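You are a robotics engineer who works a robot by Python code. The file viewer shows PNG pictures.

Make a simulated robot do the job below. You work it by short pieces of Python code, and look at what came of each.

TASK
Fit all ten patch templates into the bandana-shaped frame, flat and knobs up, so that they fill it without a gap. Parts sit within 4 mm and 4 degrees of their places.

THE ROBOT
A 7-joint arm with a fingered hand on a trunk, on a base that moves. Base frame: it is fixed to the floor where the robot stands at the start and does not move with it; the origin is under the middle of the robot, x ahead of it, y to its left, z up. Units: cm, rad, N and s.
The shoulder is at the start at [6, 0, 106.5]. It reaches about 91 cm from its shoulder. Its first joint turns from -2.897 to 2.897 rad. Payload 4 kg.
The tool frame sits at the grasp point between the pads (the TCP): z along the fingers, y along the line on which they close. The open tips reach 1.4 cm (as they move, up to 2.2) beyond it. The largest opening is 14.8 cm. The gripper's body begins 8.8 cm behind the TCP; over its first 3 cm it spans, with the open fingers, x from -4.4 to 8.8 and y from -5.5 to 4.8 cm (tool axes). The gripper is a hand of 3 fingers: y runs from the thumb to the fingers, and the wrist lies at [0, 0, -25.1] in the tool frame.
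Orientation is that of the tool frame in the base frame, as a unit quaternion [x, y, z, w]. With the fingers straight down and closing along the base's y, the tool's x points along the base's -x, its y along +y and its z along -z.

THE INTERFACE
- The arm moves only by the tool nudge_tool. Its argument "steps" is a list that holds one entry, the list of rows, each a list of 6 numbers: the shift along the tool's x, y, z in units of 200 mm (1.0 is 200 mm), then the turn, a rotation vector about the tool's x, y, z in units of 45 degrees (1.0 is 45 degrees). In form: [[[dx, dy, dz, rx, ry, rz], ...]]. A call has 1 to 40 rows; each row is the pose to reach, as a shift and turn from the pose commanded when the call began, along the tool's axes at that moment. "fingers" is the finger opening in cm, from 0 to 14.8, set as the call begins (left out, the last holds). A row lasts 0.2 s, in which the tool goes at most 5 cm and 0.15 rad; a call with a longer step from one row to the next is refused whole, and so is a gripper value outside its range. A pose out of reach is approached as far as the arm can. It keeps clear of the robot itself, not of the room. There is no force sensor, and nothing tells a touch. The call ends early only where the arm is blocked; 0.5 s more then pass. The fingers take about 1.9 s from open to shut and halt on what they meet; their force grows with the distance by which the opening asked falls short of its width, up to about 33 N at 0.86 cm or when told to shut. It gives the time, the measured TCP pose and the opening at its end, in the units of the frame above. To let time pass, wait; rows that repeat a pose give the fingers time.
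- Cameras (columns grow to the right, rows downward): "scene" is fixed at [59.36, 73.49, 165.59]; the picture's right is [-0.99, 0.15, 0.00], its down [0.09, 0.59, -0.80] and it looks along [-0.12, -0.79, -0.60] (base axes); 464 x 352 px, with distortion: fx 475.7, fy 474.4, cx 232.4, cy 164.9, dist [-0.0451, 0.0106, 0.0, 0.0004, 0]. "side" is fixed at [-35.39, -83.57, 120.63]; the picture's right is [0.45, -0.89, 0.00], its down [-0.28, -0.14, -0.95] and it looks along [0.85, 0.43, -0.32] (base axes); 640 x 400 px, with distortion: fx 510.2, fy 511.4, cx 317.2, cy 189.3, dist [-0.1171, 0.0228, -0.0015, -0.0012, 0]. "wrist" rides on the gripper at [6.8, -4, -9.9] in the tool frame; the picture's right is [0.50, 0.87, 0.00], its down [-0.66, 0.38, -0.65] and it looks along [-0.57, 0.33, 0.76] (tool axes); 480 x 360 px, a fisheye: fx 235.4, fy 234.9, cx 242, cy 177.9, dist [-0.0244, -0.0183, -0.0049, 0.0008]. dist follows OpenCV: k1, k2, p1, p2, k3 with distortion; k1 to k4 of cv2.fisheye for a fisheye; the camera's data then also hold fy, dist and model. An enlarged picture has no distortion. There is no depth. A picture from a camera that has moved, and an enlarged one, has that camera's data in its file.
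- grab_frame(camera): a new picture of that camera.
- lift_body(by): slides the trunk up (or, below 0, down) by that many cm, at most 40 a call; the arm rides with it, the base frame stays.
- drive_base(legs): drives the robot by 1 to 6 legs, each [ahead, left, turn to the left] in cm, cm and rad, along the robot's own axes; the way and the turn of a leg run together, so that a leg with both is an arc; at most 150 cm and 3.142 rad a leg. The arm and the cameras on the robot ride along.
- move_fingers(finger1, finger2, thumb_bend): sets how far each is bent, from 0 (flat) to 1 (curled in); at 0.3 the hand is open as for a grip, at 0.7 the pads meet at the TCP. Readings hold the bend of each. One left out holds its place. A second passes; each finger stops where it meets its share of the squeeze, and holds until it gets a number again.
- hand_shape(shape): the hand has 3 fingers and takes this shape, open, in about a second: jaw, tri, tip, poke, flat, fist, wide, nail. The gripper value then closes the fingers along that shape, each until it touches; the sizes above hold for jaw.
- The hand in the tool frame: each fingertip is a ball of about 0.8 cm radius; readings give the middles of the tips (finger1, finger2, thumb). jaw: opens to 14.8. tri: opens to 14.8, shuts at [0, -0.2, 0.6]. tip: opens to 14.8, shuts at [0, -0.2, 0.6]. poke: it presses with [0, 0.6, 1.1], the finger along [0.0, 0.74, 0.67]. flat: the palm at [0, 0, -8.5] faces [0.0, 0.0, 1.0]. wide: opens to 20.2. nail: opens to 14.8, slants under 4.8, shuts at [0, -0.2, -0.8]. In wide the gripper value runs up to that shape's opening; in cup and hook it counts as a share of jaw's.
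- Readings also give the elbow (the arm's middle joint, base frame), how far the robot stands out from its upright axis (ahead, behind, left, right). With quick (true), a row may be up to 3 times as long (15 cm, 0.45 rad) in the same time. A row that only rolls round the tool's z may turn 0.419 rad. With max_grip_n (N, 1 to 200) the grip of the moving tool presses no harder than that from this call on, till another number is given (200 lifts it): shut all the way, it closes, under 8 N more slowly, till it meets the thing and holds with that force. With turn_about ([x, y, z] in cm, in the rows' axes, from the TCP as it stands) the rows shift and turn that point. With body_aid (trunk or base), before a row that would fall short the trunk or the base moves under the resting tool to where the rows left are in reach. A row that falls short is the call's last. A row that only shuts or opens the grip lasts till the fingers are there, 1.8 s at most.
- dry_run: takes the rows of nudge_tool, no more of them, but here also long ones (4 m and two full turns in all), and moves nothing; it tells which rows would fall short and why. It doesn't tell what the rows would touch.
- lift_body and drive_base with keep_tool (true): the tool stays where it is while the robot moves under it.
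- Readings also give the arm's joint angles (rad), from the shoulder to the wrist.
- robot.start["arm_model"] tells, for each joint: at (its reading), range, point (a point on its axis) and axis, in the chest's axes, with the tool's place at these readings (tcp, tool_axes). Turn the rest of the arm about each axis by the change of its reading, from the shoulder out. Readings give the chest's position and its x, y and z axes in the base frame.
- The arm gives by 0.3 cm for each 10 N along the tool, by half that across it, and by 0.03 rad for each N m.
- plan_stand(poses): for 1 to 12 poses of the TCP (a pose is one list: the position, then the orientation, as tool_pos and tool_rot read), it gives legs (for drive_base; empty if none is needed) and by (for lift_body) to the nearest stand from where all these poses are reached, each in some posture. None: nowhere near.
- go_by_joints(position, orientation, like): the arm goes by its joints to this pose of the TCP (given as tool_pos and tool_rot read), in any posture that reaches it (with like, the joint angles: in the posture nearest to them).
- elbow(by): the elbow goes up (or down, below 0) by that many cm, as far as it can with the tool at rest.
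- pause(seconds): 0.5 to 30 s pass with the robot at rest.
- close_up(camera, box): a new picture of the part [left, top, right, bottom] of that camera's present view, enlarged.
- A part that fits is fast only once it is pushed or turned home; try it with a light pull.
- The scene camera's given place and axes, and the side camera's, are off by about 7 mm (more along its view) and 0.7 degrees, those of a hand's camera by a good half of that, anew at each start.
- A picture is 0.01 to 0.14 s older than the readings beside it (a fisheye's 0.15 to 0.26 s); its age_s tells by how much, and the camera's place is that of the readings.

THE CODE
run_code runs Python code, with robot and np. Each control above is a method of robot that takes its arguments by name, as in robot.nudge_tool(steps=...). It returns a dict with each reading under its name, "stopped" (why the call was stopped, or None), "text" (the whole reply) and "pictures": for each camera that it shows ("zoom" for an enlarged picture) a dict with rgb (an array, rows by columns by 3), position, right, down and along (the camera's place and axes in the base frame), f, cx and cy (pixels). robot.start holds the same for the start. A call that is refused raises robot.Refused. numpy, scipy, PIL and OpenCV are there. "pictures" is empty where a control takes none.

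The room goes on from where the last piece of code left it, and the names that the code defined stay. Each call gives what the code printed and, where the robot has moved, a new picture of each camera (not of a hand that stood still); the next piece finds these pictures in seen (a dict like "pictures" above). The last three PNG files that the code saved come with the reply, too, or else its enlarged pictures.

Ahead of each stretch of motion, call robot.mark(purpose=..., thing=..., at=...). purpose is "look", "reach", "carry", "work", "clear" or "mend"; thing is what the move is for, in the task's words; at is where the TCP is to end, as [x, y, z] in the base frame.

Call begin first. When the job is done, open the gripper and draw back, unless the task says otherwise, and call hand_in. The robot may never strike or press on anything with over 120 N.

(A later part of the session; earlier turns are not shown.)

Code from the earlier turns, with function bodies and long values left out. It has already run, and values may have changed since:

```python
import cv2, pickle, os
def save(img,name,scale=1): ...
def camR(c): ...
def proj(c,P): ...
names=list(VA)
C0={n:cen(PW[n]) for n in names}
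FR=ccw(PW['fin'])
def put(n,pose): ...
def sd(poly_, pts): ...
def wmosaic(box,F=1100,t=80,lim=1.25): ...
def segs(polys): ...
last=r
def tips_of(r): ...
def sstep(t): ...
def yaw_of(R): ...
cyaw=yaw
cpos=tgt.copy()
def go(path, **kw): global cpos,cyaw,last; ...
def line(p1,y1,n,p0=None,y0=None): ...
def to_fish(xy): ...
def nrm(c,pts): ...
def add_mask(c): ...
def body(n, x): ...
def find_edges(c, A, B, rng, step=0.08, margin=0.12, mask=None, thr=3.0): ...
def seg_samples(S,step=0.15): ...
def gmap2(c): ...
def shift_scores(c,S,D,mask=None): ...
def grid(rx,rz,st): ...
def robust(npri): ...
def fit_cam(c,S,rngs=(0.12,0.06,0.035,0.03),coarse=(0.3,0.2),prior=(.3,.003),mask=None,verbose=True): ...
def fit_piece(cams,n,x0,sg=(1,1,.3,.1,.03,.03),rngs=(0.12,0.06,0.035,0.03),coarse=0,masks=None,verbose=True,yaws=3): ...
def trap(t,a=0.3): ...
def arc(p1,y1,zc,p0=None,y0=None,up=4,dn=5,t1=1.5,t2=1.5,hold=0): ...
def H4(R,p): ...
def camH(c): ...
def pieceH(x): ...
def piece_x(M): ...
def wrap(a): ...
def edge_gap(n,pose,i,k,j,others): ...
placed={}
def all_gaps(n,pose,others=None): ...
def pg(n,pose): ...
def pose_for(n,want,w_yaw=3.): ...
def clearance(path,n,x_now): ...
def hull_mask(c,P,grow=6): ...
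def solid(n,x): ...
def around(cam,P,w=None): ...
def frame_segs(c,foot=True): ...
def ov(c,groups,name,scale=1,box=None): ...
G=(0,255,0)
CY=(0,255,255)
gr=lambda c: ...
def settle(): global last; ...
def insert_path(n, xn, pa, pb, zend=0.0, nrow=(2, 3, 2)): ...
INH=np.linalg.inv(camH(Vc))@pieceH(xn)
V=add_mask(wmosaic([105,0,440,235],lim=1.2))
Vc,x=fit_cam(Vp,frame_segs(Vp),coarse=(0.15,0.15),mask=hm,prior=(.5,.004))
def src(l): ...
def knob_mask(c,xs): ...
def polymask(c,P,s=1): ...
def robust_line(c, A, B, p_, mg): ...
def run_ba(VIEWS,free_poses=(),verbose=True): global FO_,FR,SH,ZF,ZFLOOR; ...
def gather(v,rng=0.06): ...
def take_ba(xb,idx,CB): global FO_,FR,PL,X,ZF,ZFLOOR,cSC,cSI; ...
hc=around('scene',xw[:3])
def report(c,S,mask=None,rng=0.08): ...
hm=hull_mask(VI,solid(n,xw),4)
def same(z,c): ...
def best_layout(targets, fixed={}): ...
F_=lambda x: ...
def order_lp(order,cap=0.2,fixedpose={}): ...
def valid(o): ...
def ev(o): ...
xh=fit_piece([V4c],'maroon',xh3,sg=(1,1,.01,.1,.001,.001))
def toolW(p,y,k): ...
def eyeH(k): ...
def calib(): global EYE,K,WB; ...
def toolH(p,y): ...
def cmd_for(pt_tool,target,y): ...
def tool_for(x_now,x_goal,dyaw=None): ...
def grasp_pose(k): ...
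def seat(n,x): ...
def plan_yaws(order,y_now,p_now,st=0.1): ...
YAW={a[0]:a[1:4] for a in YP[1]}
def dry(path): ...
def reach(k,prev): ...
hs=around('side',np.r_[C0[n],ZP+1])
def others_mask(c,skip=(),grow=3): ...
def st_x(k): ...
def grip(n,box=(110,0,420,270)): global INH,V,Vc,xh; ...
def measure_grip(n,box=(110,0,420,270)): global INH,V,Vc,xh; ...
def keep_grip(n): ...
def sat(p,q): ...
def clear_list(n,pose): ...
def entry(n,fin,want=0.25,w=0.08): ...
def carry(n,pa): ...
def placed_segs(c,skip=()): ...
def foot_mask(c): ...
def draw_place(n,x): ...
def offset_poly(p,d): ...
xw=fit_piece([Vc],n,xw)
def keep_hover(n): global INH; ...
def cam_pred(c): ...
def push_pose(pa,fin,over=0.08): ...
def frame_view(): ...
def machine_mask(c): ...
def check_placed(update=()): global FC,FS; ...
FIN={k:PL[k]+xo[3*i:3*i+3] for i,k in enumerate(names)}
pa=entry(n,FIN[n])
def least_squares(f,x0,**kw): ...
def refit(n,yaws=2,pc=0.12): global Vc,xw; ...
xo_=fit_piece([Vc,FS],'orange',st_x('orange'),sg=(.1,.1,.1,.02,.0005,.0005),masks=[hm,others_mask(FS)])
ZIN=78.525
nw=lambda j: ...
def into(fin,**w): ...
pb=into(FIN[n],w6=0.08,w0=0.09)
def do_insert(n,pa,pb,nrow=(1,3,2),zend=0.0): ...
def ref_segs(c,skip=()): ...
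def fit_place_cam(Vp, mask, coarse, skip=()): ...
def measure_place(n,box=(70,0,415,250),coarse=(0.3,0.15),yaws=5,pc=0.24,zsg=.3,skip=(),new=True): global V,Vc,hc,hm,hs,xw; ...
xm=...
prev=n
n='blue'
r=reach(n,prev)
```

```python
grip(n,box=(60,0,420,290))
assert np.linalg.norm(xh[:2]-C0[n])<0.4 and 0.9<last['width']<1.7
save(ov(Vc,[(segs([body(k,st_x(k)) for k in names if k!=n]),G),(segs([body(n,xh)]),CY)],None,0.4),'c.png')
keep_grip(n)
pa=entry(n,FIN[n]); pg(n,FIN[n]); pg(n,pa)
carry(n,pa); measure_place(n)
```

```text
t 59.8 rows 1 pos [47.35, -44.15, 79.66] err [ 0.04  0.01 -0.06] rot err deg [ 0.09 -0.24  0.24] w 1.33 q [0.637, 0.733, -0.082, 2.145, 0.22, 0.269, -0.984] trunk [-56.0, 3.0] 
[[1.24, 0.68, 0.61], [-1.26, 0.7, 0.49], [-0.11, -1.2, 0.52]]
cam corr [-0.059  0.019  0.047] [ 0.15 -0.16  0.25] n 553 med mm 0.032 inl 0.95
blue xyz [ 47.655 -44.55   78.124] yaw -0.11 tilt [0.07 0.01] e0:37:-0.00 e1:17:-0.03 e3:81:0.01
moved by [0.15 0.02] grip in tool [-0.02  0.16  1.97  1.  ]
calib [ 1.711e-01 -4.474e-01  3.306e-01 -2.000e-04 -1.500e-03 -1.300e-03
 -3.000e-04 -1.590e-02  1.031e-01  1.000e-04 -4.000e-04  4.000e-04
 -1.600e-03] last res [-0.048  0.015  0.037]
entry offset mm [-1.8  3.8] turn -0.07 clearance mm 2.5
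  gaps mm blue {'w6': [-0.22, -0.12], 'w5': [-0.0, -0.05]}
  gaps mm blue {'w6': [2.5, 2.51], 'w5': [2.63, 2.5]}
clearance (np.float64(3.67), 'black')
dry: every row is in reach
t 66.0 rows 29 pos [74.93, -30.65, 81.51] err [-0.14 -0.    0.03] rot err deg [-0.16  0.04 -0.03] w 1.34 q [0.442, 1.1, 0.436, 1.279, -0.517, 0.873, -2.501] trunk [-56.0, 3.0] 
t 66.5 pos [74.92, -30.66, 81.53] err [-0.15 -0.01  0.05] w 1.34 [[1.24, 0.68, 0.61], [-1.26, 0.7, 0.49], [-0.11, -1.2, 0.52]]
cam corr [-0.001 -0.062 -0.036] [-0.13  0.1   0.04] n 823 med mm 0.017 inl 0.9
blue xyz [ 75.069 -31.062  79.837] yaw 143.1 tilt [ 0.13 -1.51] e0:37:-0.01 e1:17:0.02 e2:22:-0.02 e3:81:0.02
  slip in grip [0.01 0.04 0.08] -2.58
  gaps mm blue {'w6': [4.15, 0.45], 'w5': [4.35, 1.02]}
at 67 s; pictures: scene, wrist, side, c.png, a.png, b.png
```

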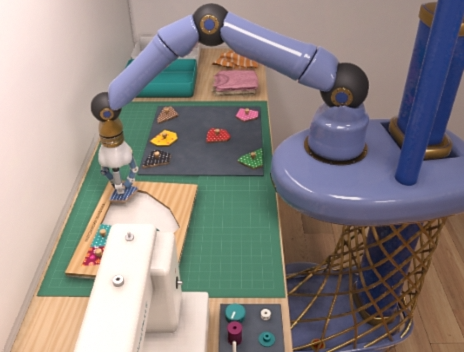

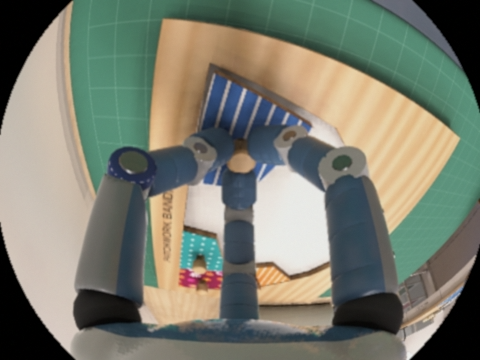

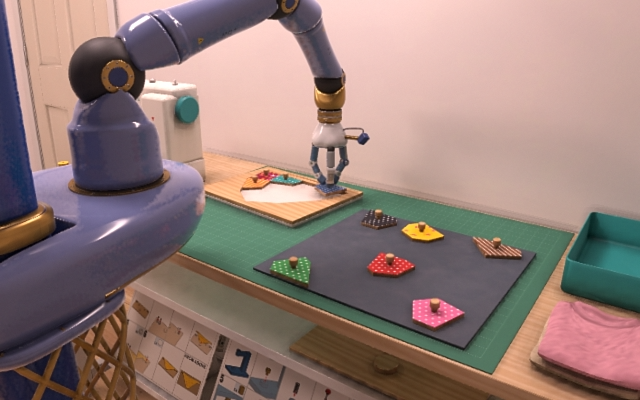

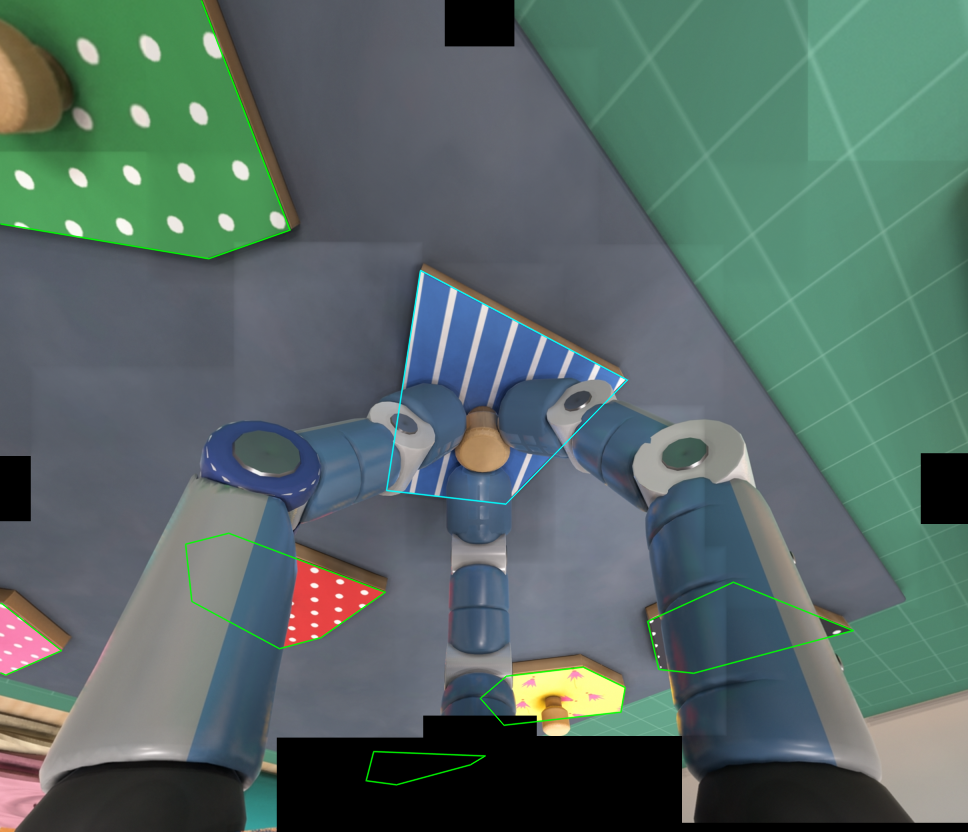

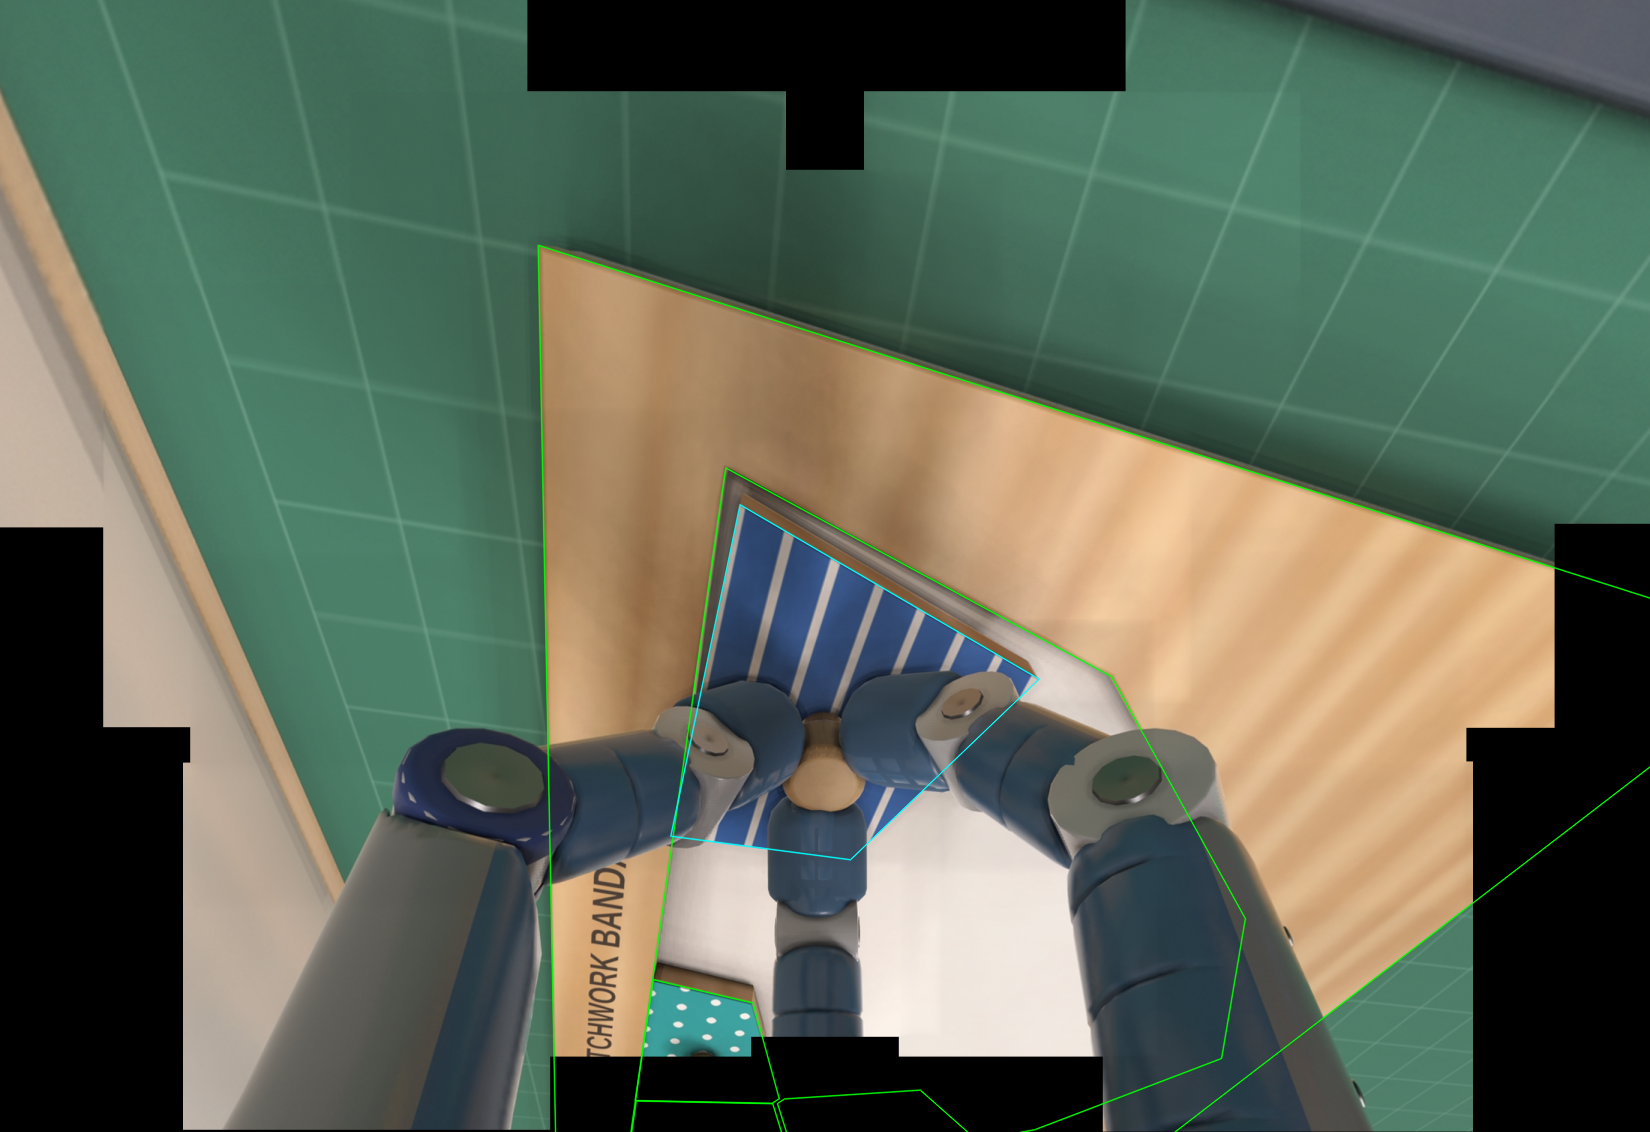

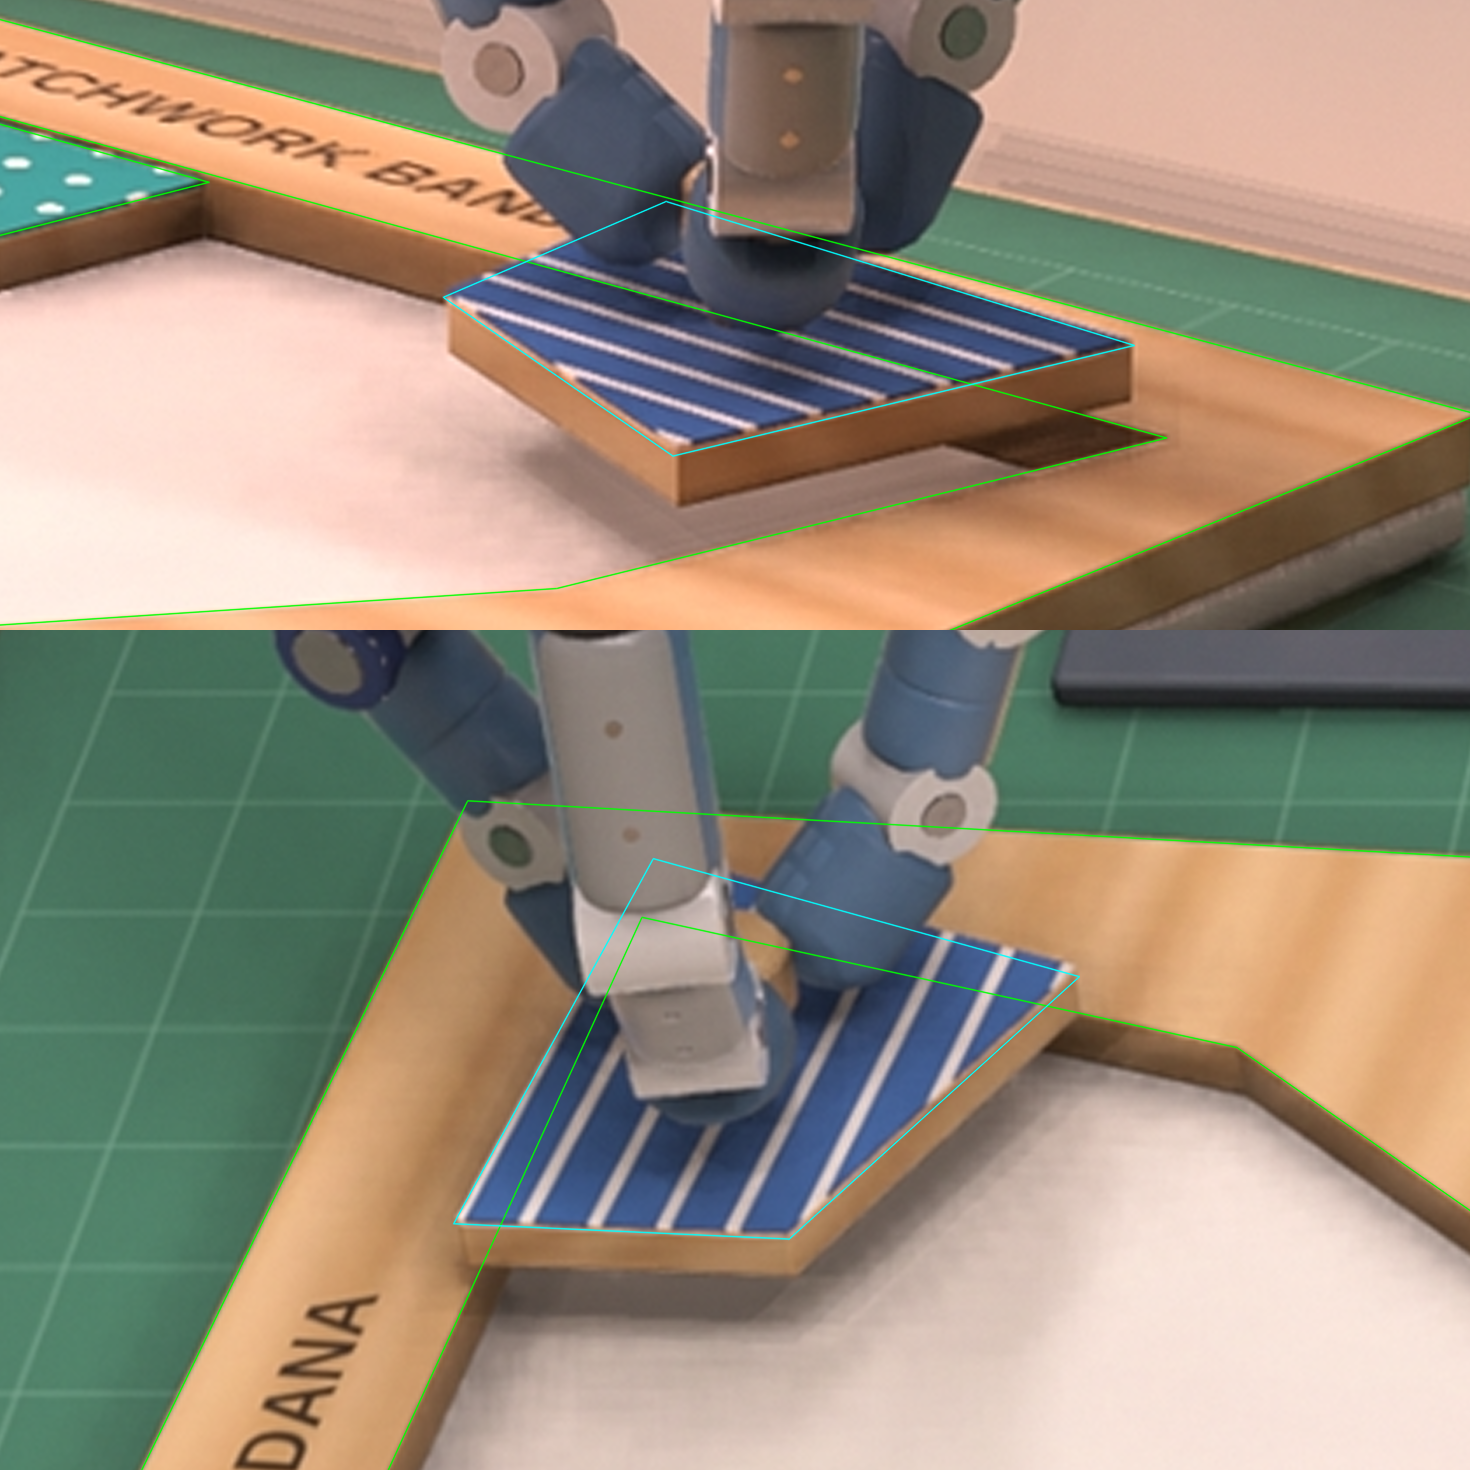

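```python
def hand_mask(c,spread=0.0):
    M=toolH(cpos,cyaw); mk=np.zeros(c['rgb'].shape[:2],np.uint8); B=[]
    for a in np.radians([30,150,270]):
        ch=[(1.4+spread,0.45,1.12),(2.7+spread,-0.5,1.35),(4.4+spread*.8,-3.1,1.4),(3.6,-8.8,1.4)]
        for (r0,z0,w0),(r1,z1,w1) in zip(ch[:-1],ch[1:]):
            for s in np.linspace(0,1,8): r_=r0+s*(r1-r0); B.append(([r_*np.cos(a),r_*np.sin(a),z0+s*(z1-z0)],w0+s*(w1-w0)))
    B+=[([0,0,0],1.0),([0,0,1],0.9),([7.5,-4.3,-11],2.6),([4.5,-2.6,-12],2.4)]+[([0,0,-z],5.5 if z<15 else 4) for z in range(12,32,2)]
    for p,w in B:
        P=(M@np.r_[p,1])[:3]; u=proj(c,P)[0]; cv2.circle(mk,(int(u[0]),int(u[1])),int(w*c['f']/((P-c['position'])@camR(c)[2])),1,-1)
    return mk>0
def joint_fit(n):
    global xw
    ms=[None,hand_mask(hs)|others_mask(hs,[n]),hand_mask(hc)|machine_mask(hc)|others_mask(hc,[n])]
    xw=fit_piece([Vc,hs,hc],n,xw,sg=(.3,.3,.3,.1,.05,.05),rngs=(.14,.1,.07,.05,.04),masks=ms); pg(n,xw[[0,1,3]]); draw_place(n,xw); return ms
ms=joint_fit(n)
im=np.vstack([hs['rgb'][:,:464]*(1-0.4*ms[1][:,:464,None]),hc['rgb']*(1-0.4*ms[2][...,None])]); save(im,'a.png')
```

```text
blue xyz [ 75.074 -31.09   79.89 ] yaw 143.27 tilt [ 0.24 -0.83] e0:38:-0.22 e1:18:-0.04 e2:23:-0.27 e3:81:-0.02 e0:49:0.01 e1:28:0.21 e2:74:0.07 e3:80:0.06 e0:46:-0.00 e1:53:0.02 e2:73:-0.16 e3:27:0.35
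  gaps mm blue {'w6': [3.9, 0.44], 'w5': [4.03, 0.89]}
at 67 s; pictures: b.png, a.png
```

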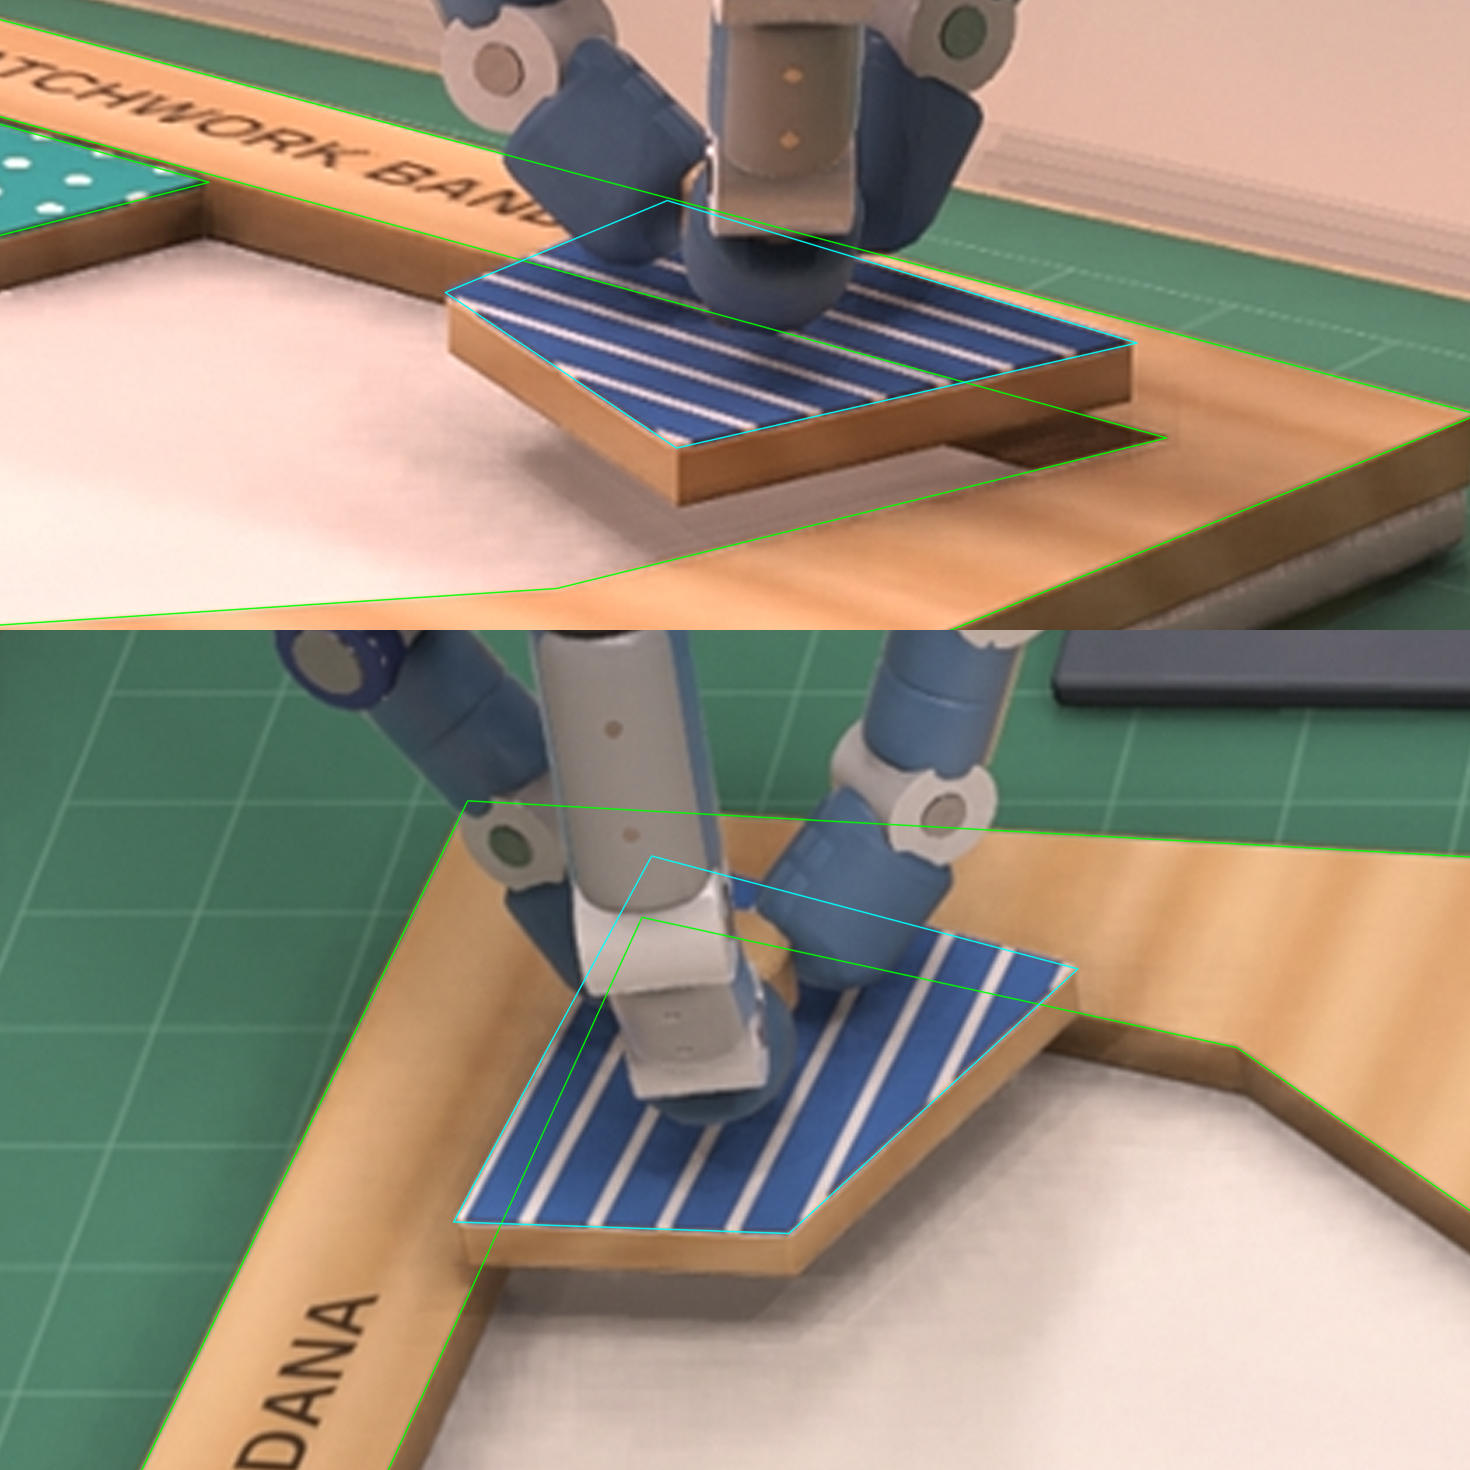

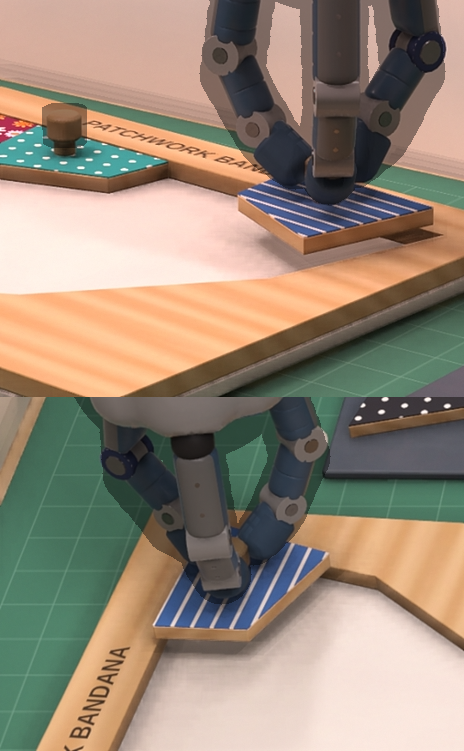

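```python
keep_hover(n); calib()
pb=into(FIN[n],w6=0.07,w5=0.07); pg(n,pb)
do_insert(n,pa,pb,(2,3,2),zend=-0.02); _=joint_fit(n)
```

```text
calib [ 1.746e-01 -4.548e-01  3.288e-01 -2.000e-04 -1.500e-03 -1.700e-03
 -2.000e-04 -8.000e-03  1.037e-01  1.000e-04 -4.000e-04  7.000e-04
 -1.700e-03] last res [-0.001 -0.047 -0.028]
  gaps mm blue {'w6': [-0.92, -0.82], 'w5': [-0.7, -0.75]}
t 68.3 rows 7 pos [75.27, -30.97, 80.03] err [ 0.01  0.13 -0.06] rot err deg [-0.16  0.04 -0.17] w 1.35 q [0.445, 1.138, 0.438, 1.251, -0.534, 0.867, -2.548] trunk [-56.0, 3.0] 
t 68.8 pos [75.27, -30.97, 80.03] err [ 0.01  0.13 -0.06] w 1.35 [[1.24, 0.68, 0.61], [-1.26, 0.7, 0.49], [-0.11, -1.2, 0.52]]
cam corr [ 0.004  0.032 -0.044] [-0.12  0.09 -0.03] n 615 med mm 0.023 inl 0.98
blue xyz [ 75.176 -31.32   78.307] yaw 145.48 tilt [ 0.1  -1.82] e0:36:-0.02 e1:17:0.03 e2:24:-0.02 e3:81:0.01
  slip in grip [-0.1   0.15 -0.18] -0.38
  gaps mm blue {'w6': [0.83, 0.33], 'w5': [1.17, 0.6]}
commanded [ 0.194 -0.453 -1.385] camera moved [ 0.543 -0.374 -1.401] patch moved [ 0.101 -0.23  -1.583]
blue xyz [ 75.159 -31.324  78.35 ] yaw 145.68 tilt [-1.17 -2.85] e0:35:0.05 e1:17:-0.03 e2:24:0.09 e3:79:0.06 e0:47:0.02 e1:24:-0.05 e2:50:0.03 e3:38:0.15 e0:56:0.01 e1:16:0.10 e2:62:0.07 e3:13:-0.08
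  gaps mm blue {'w6': [0.85, 0.61], 'w5': [0.95, 0.61]}
at 69 s; pictures: scene, wrist, side, a.png, b.png
```

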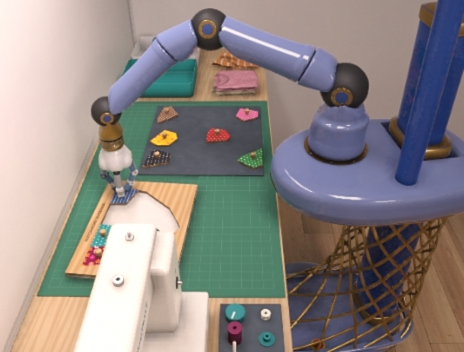

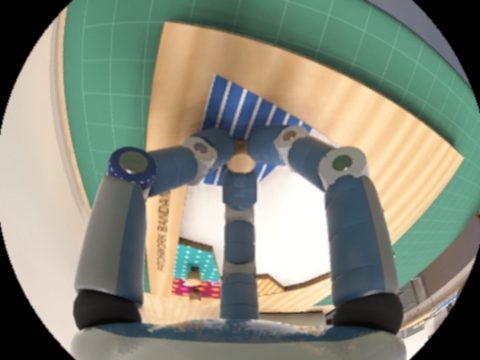

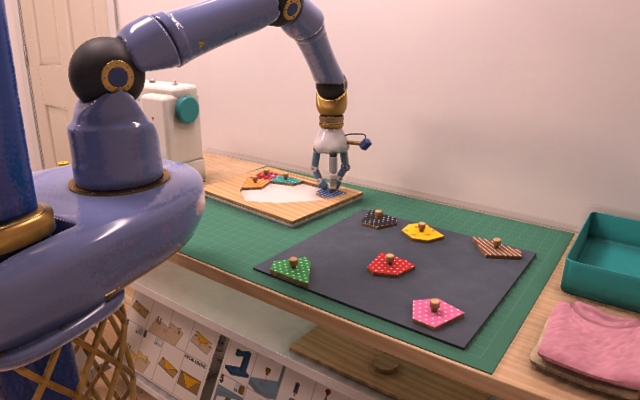

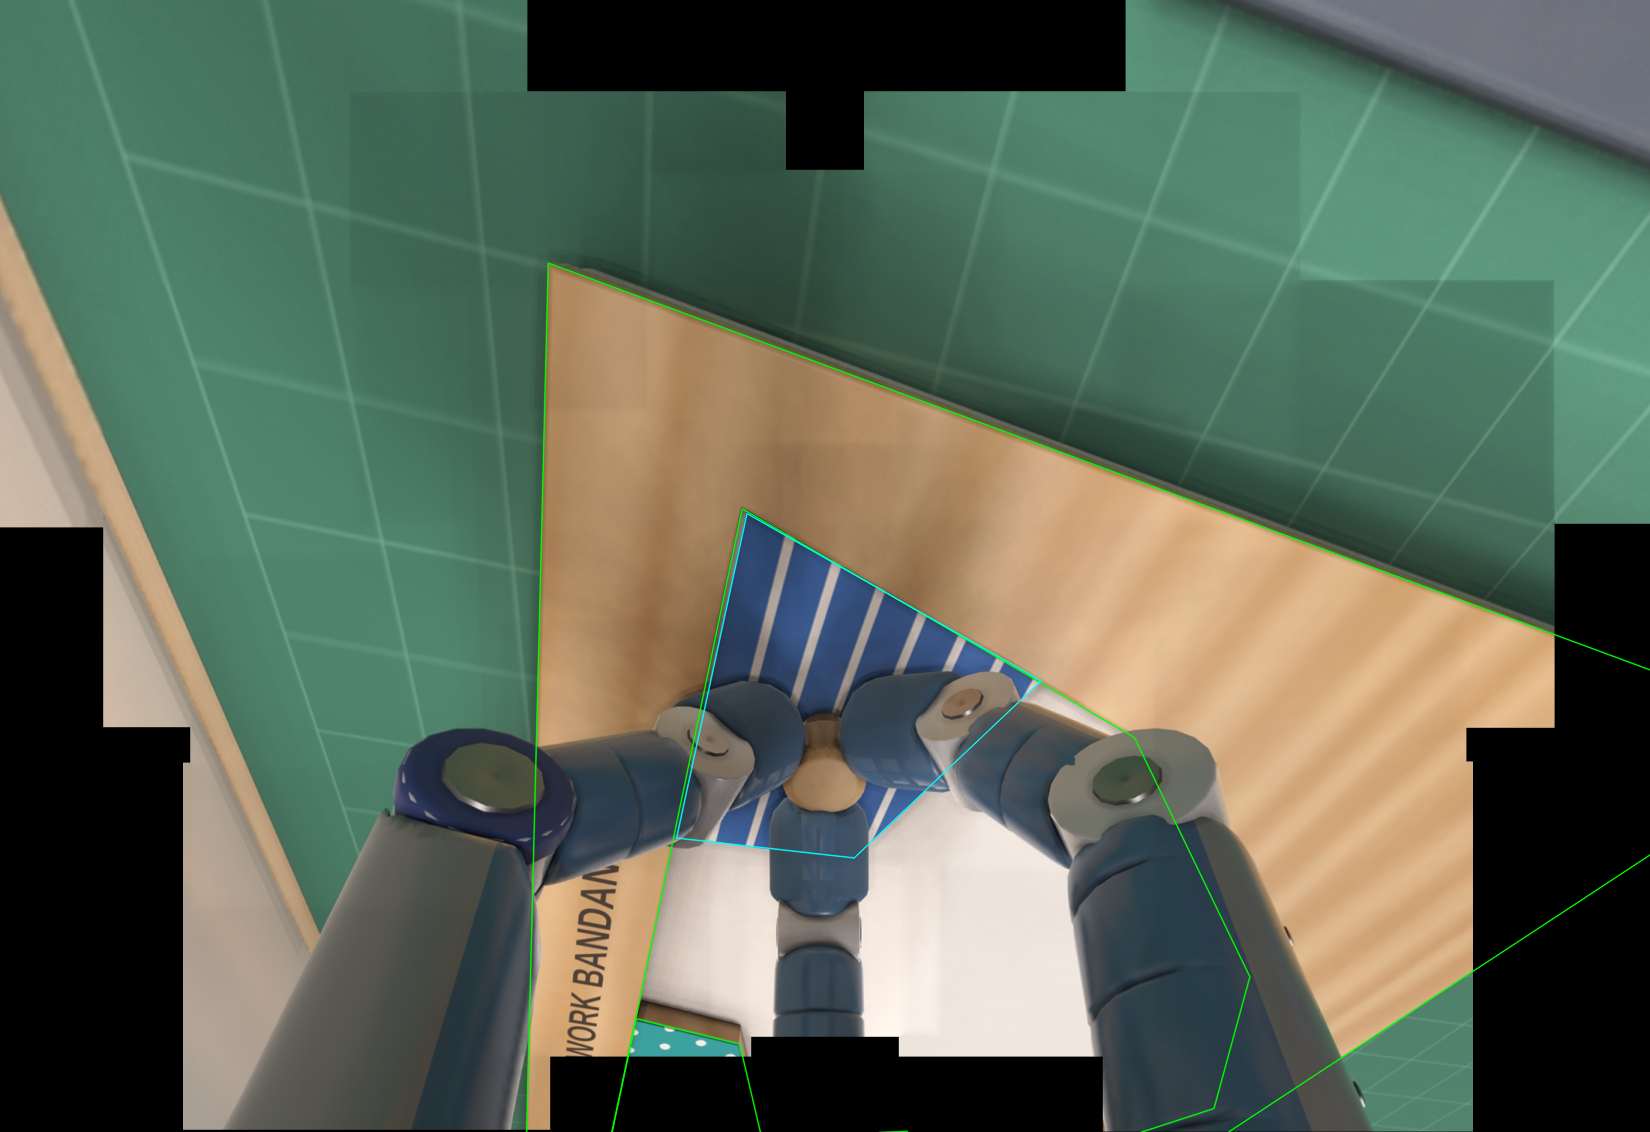

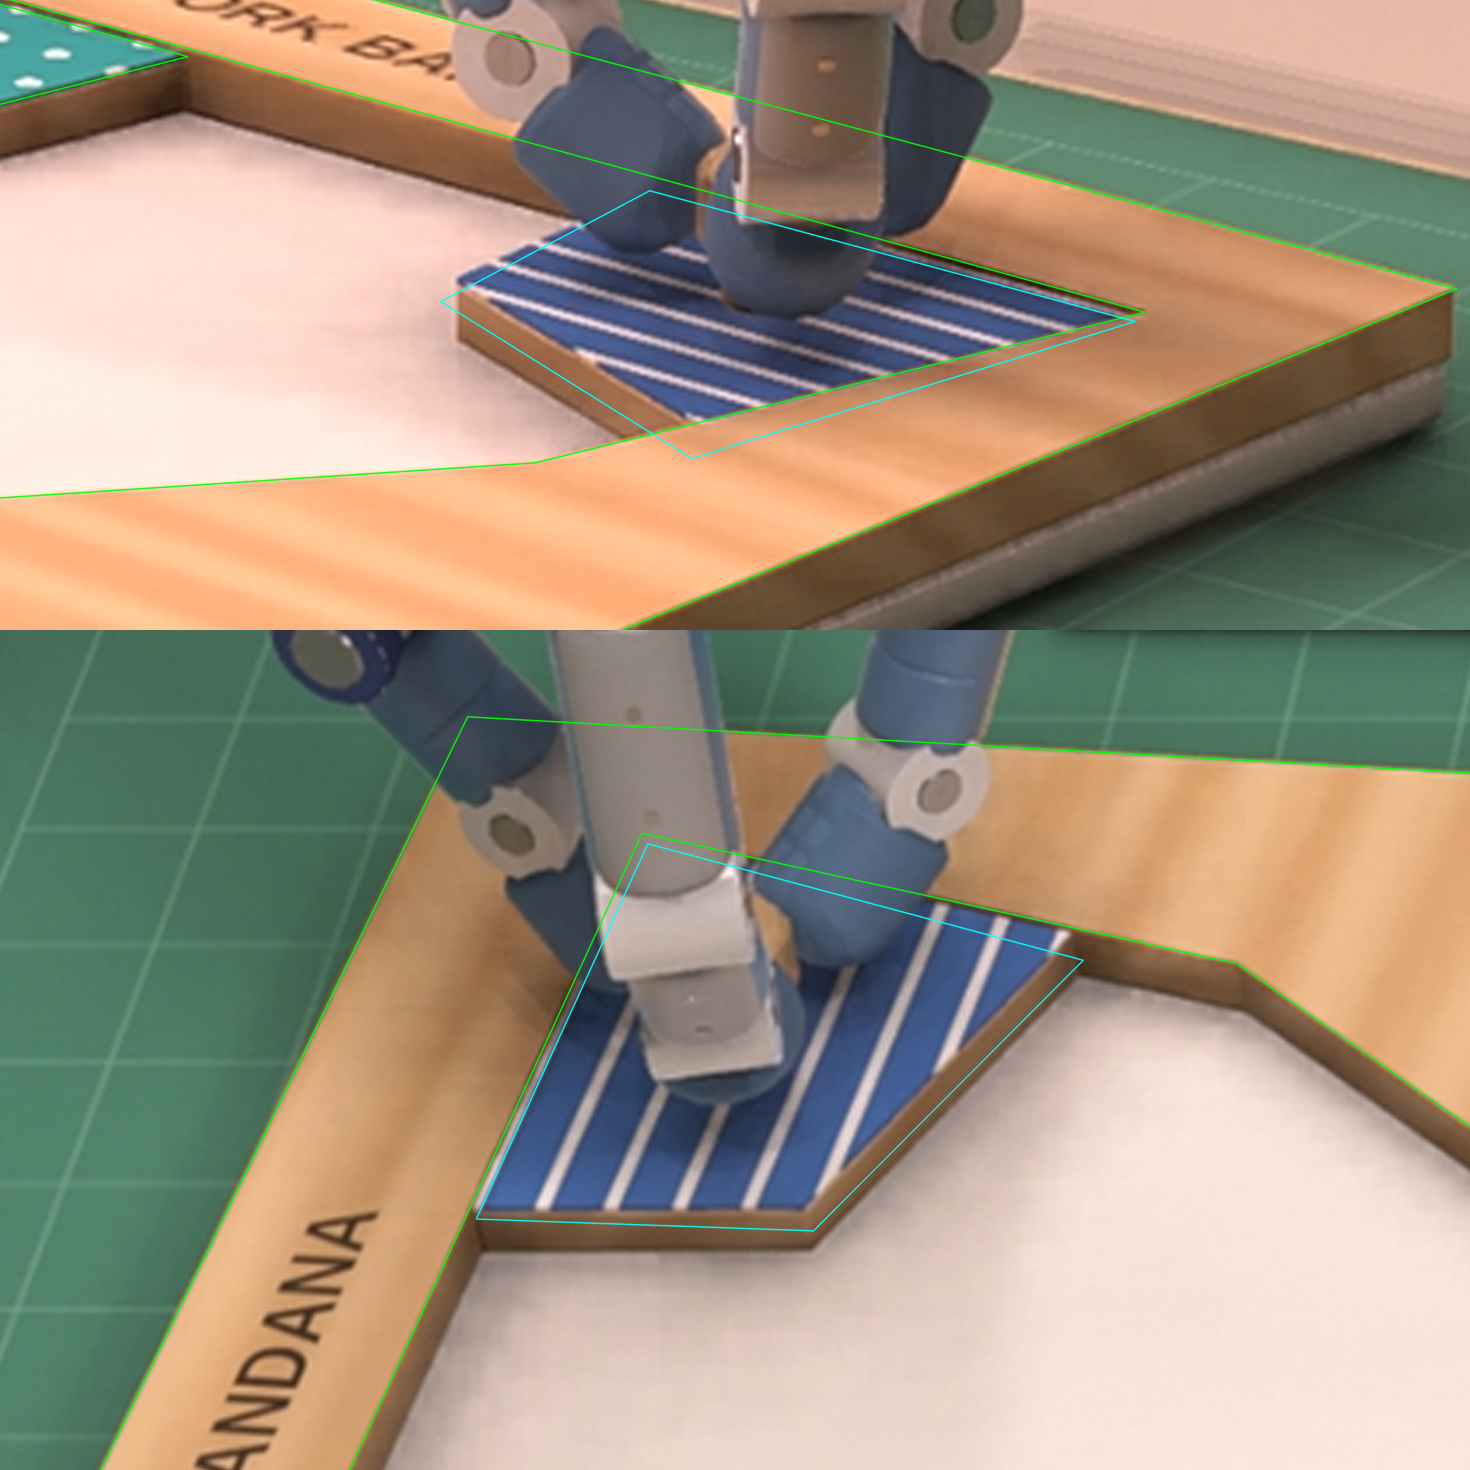

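```python
def seated_fit(n,guess,zs=.05):
    global xw
    ms=[None,hand_mask(hs)|others_mask(hs,[n]),hand_mask(hc)|machine_mask(hc)|others_mask(hc,[n])]
    xw=fit_piece([Vc,hs,hc],n,np.r_[guess[:2],ZIN+0.02,guess[2],0,0],sg=(.2,.2,zs,.05,.003,.003),rngs=(.08,.06,.05,.04),masks=ms,coarse=0.12,yaws=1); pg(n,xw[[0,1,3]]); draw_place(n,xw)
seated_fit(n,FIN[n])
```

```text
blue xyz [ 75.231 -31.44   78.527] yaw 145.92 tilt [-0.18 -0.08] e0:37:0.00 e1:17:-0.20 e3:81:-0.02 e0:47:0.08 e1:29:-0.04 e2:73:0.06 e3:28:0.50 e0:56:-0.08 e1:51:-0.04 e2:72:-0.22 e3:27:-0.05
  gaps mm blue {'w6': [-0.3, -0.2], 'w5': [0.11, 0.05]}
at 69 s; pictures: a.png, b.png
```

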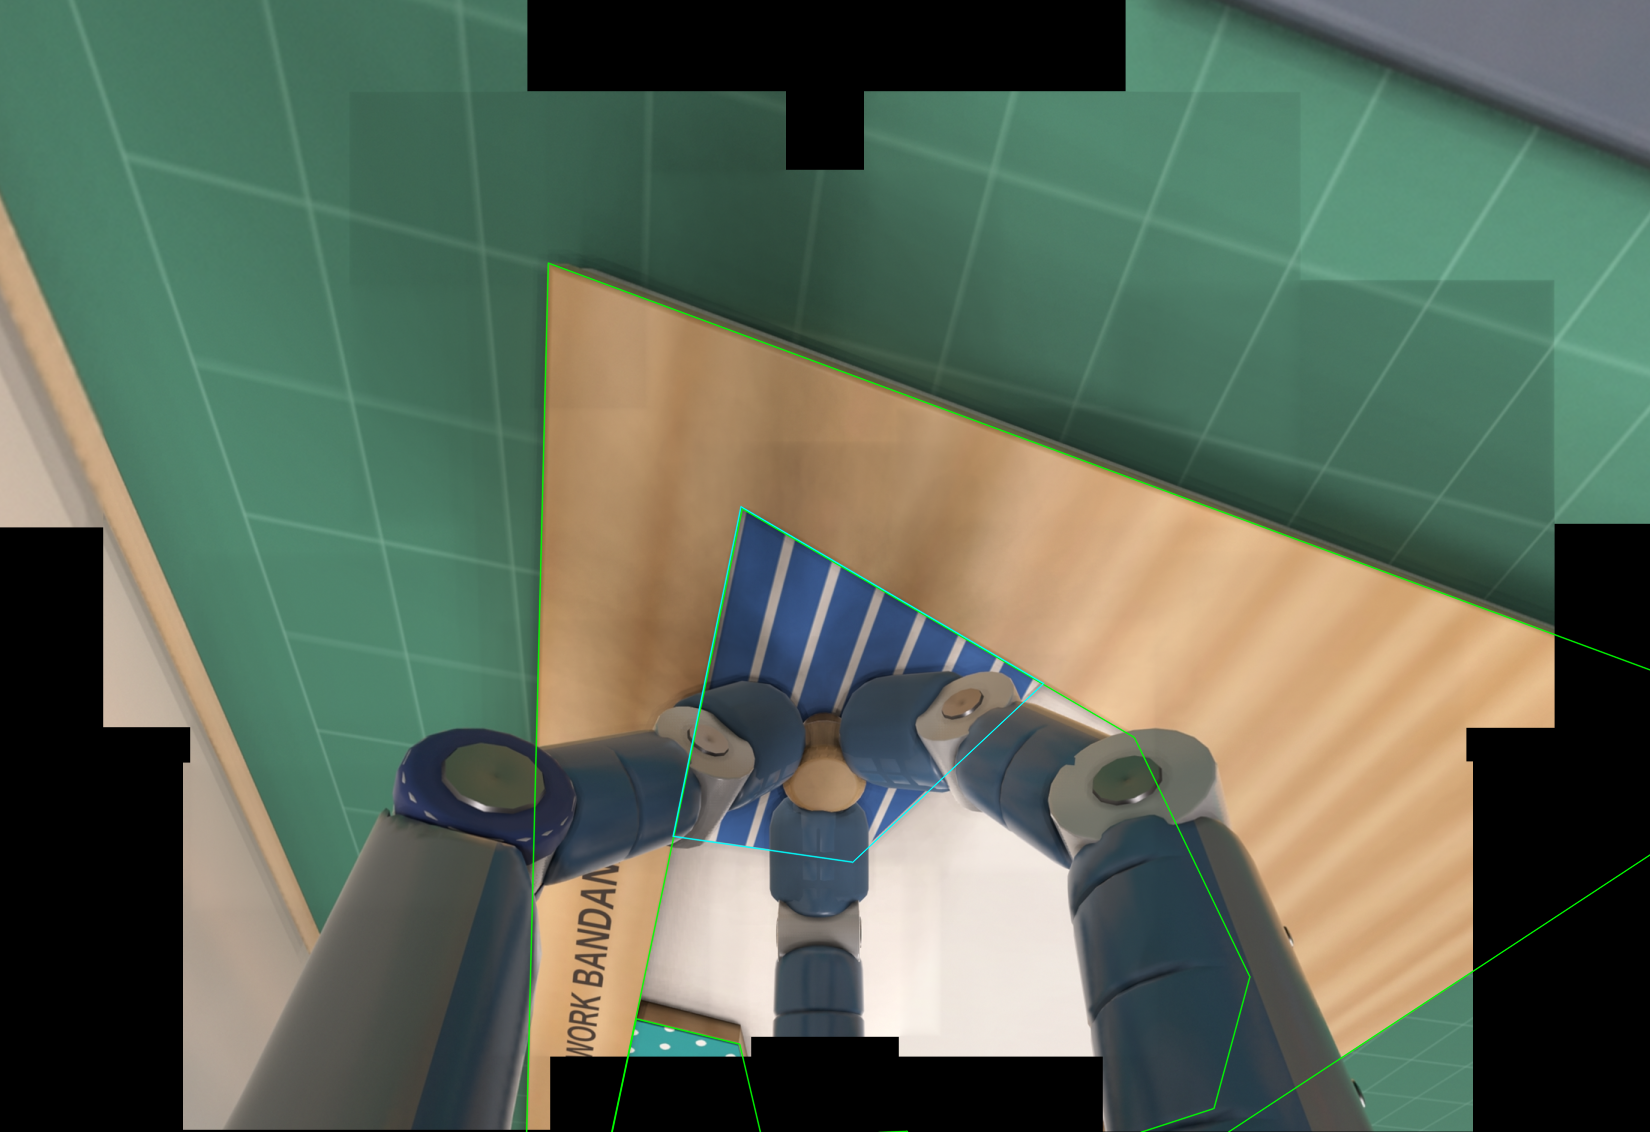

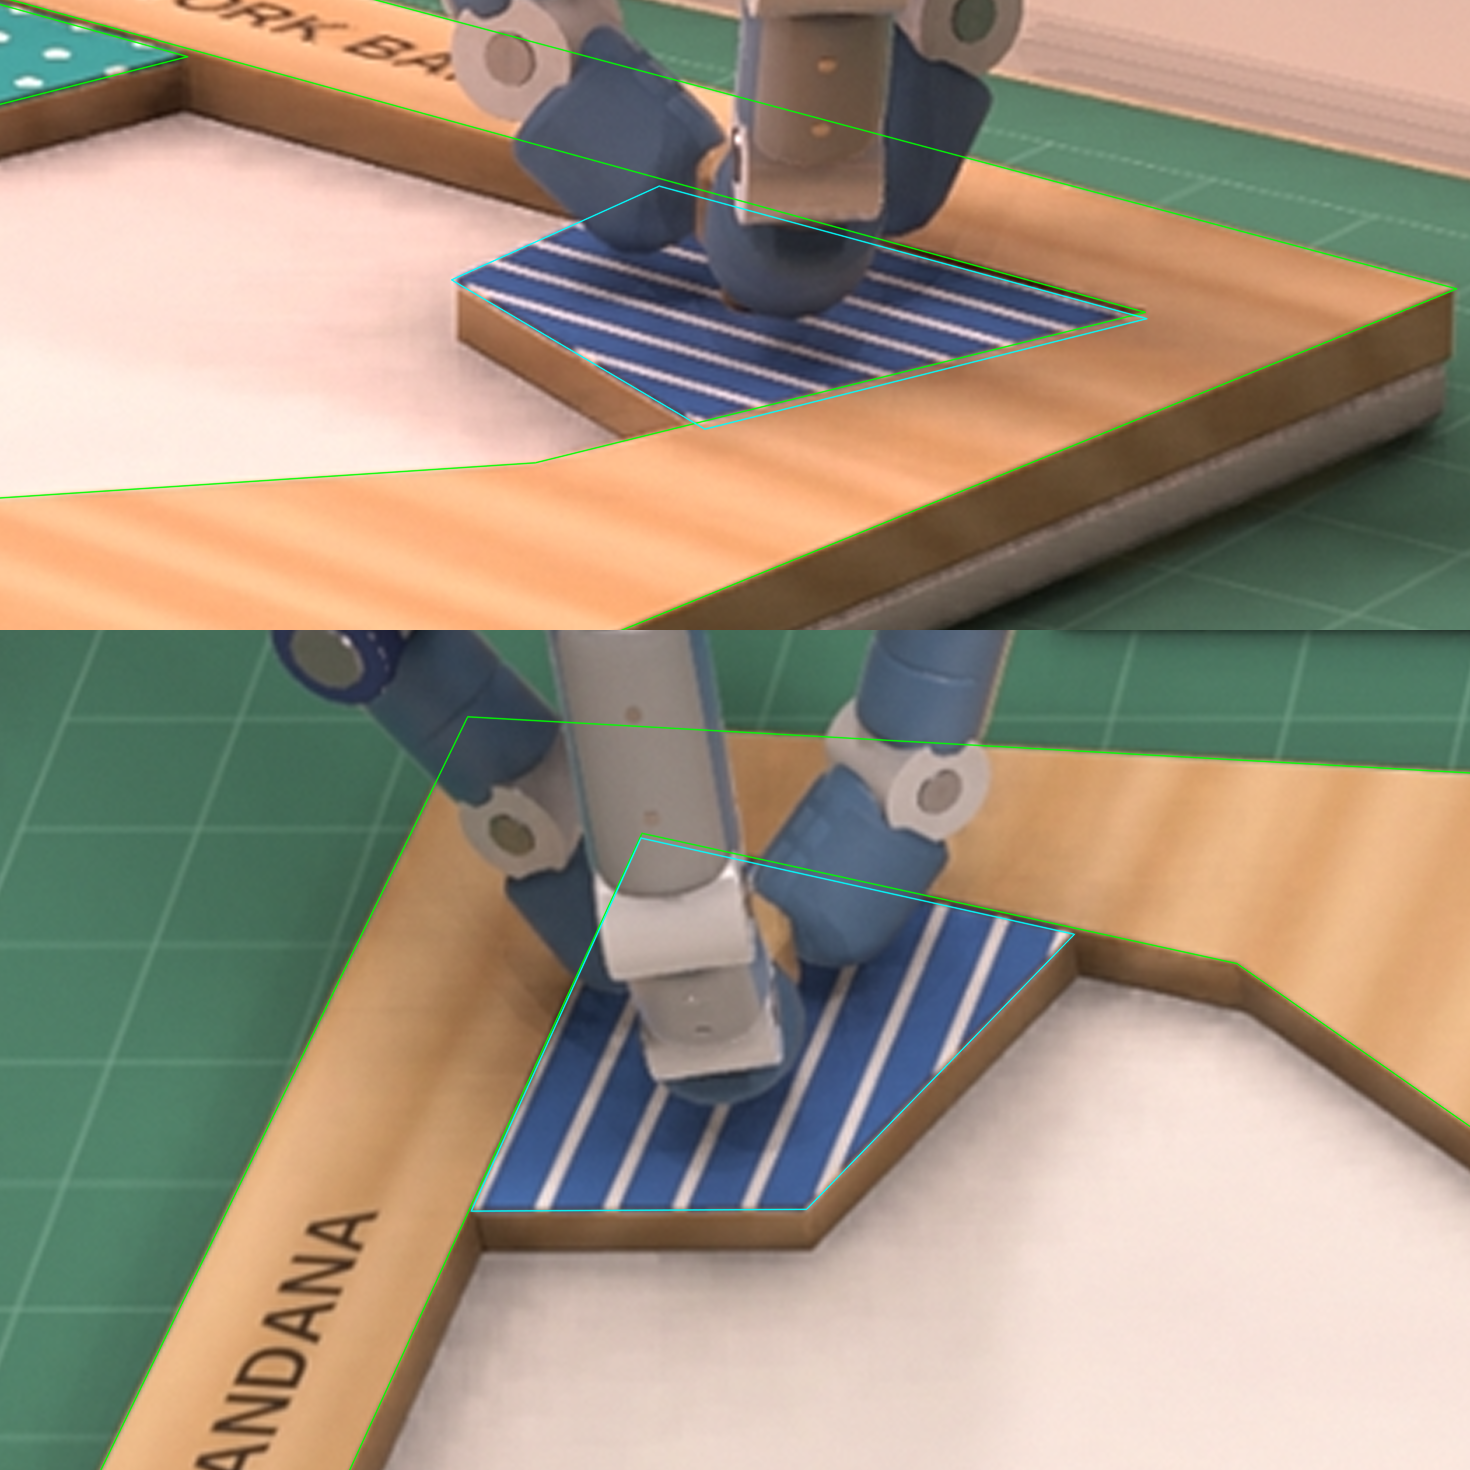

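```python
seat(n,xw)
prev=n; n='green'; print(YAW[n]); r=reach(n,prev); print(r['fingertips'],r['elbow'])
```

```text
(0.25, -1.34, -1.09)
dry: every row is in reach
t 70.2 rows 1 pos [75.28, -30.99, 80.02] err [ 0.02  0.11 -0.07] rot err deg [-0.2  -0.12 -0.17] w 3.25 q [0.445, 1.138, 0.438, 1.251, -0.534, 0.866, -2.548] trunk [-56.0, 3.0] 
t 74.1 rows 17 pos [35.8, -42.37, 79.71] err [0.05 0.08 0.  ] rot err deg [-0.09 -0.24 -0.07] w 3.25 q [0.967, 0.651, 0.033, 2.459, -0.503, 0.035, -2.26] trunk [-56.0, 3.0] 
[[2.04, 1.17, 0.6], [-2.1, 1.28, 0.6], [-0.05, -2.4, 0.56]] [32.24, -39.14, 136.83]
at 74 s; pictures: scene, wrist, side
```

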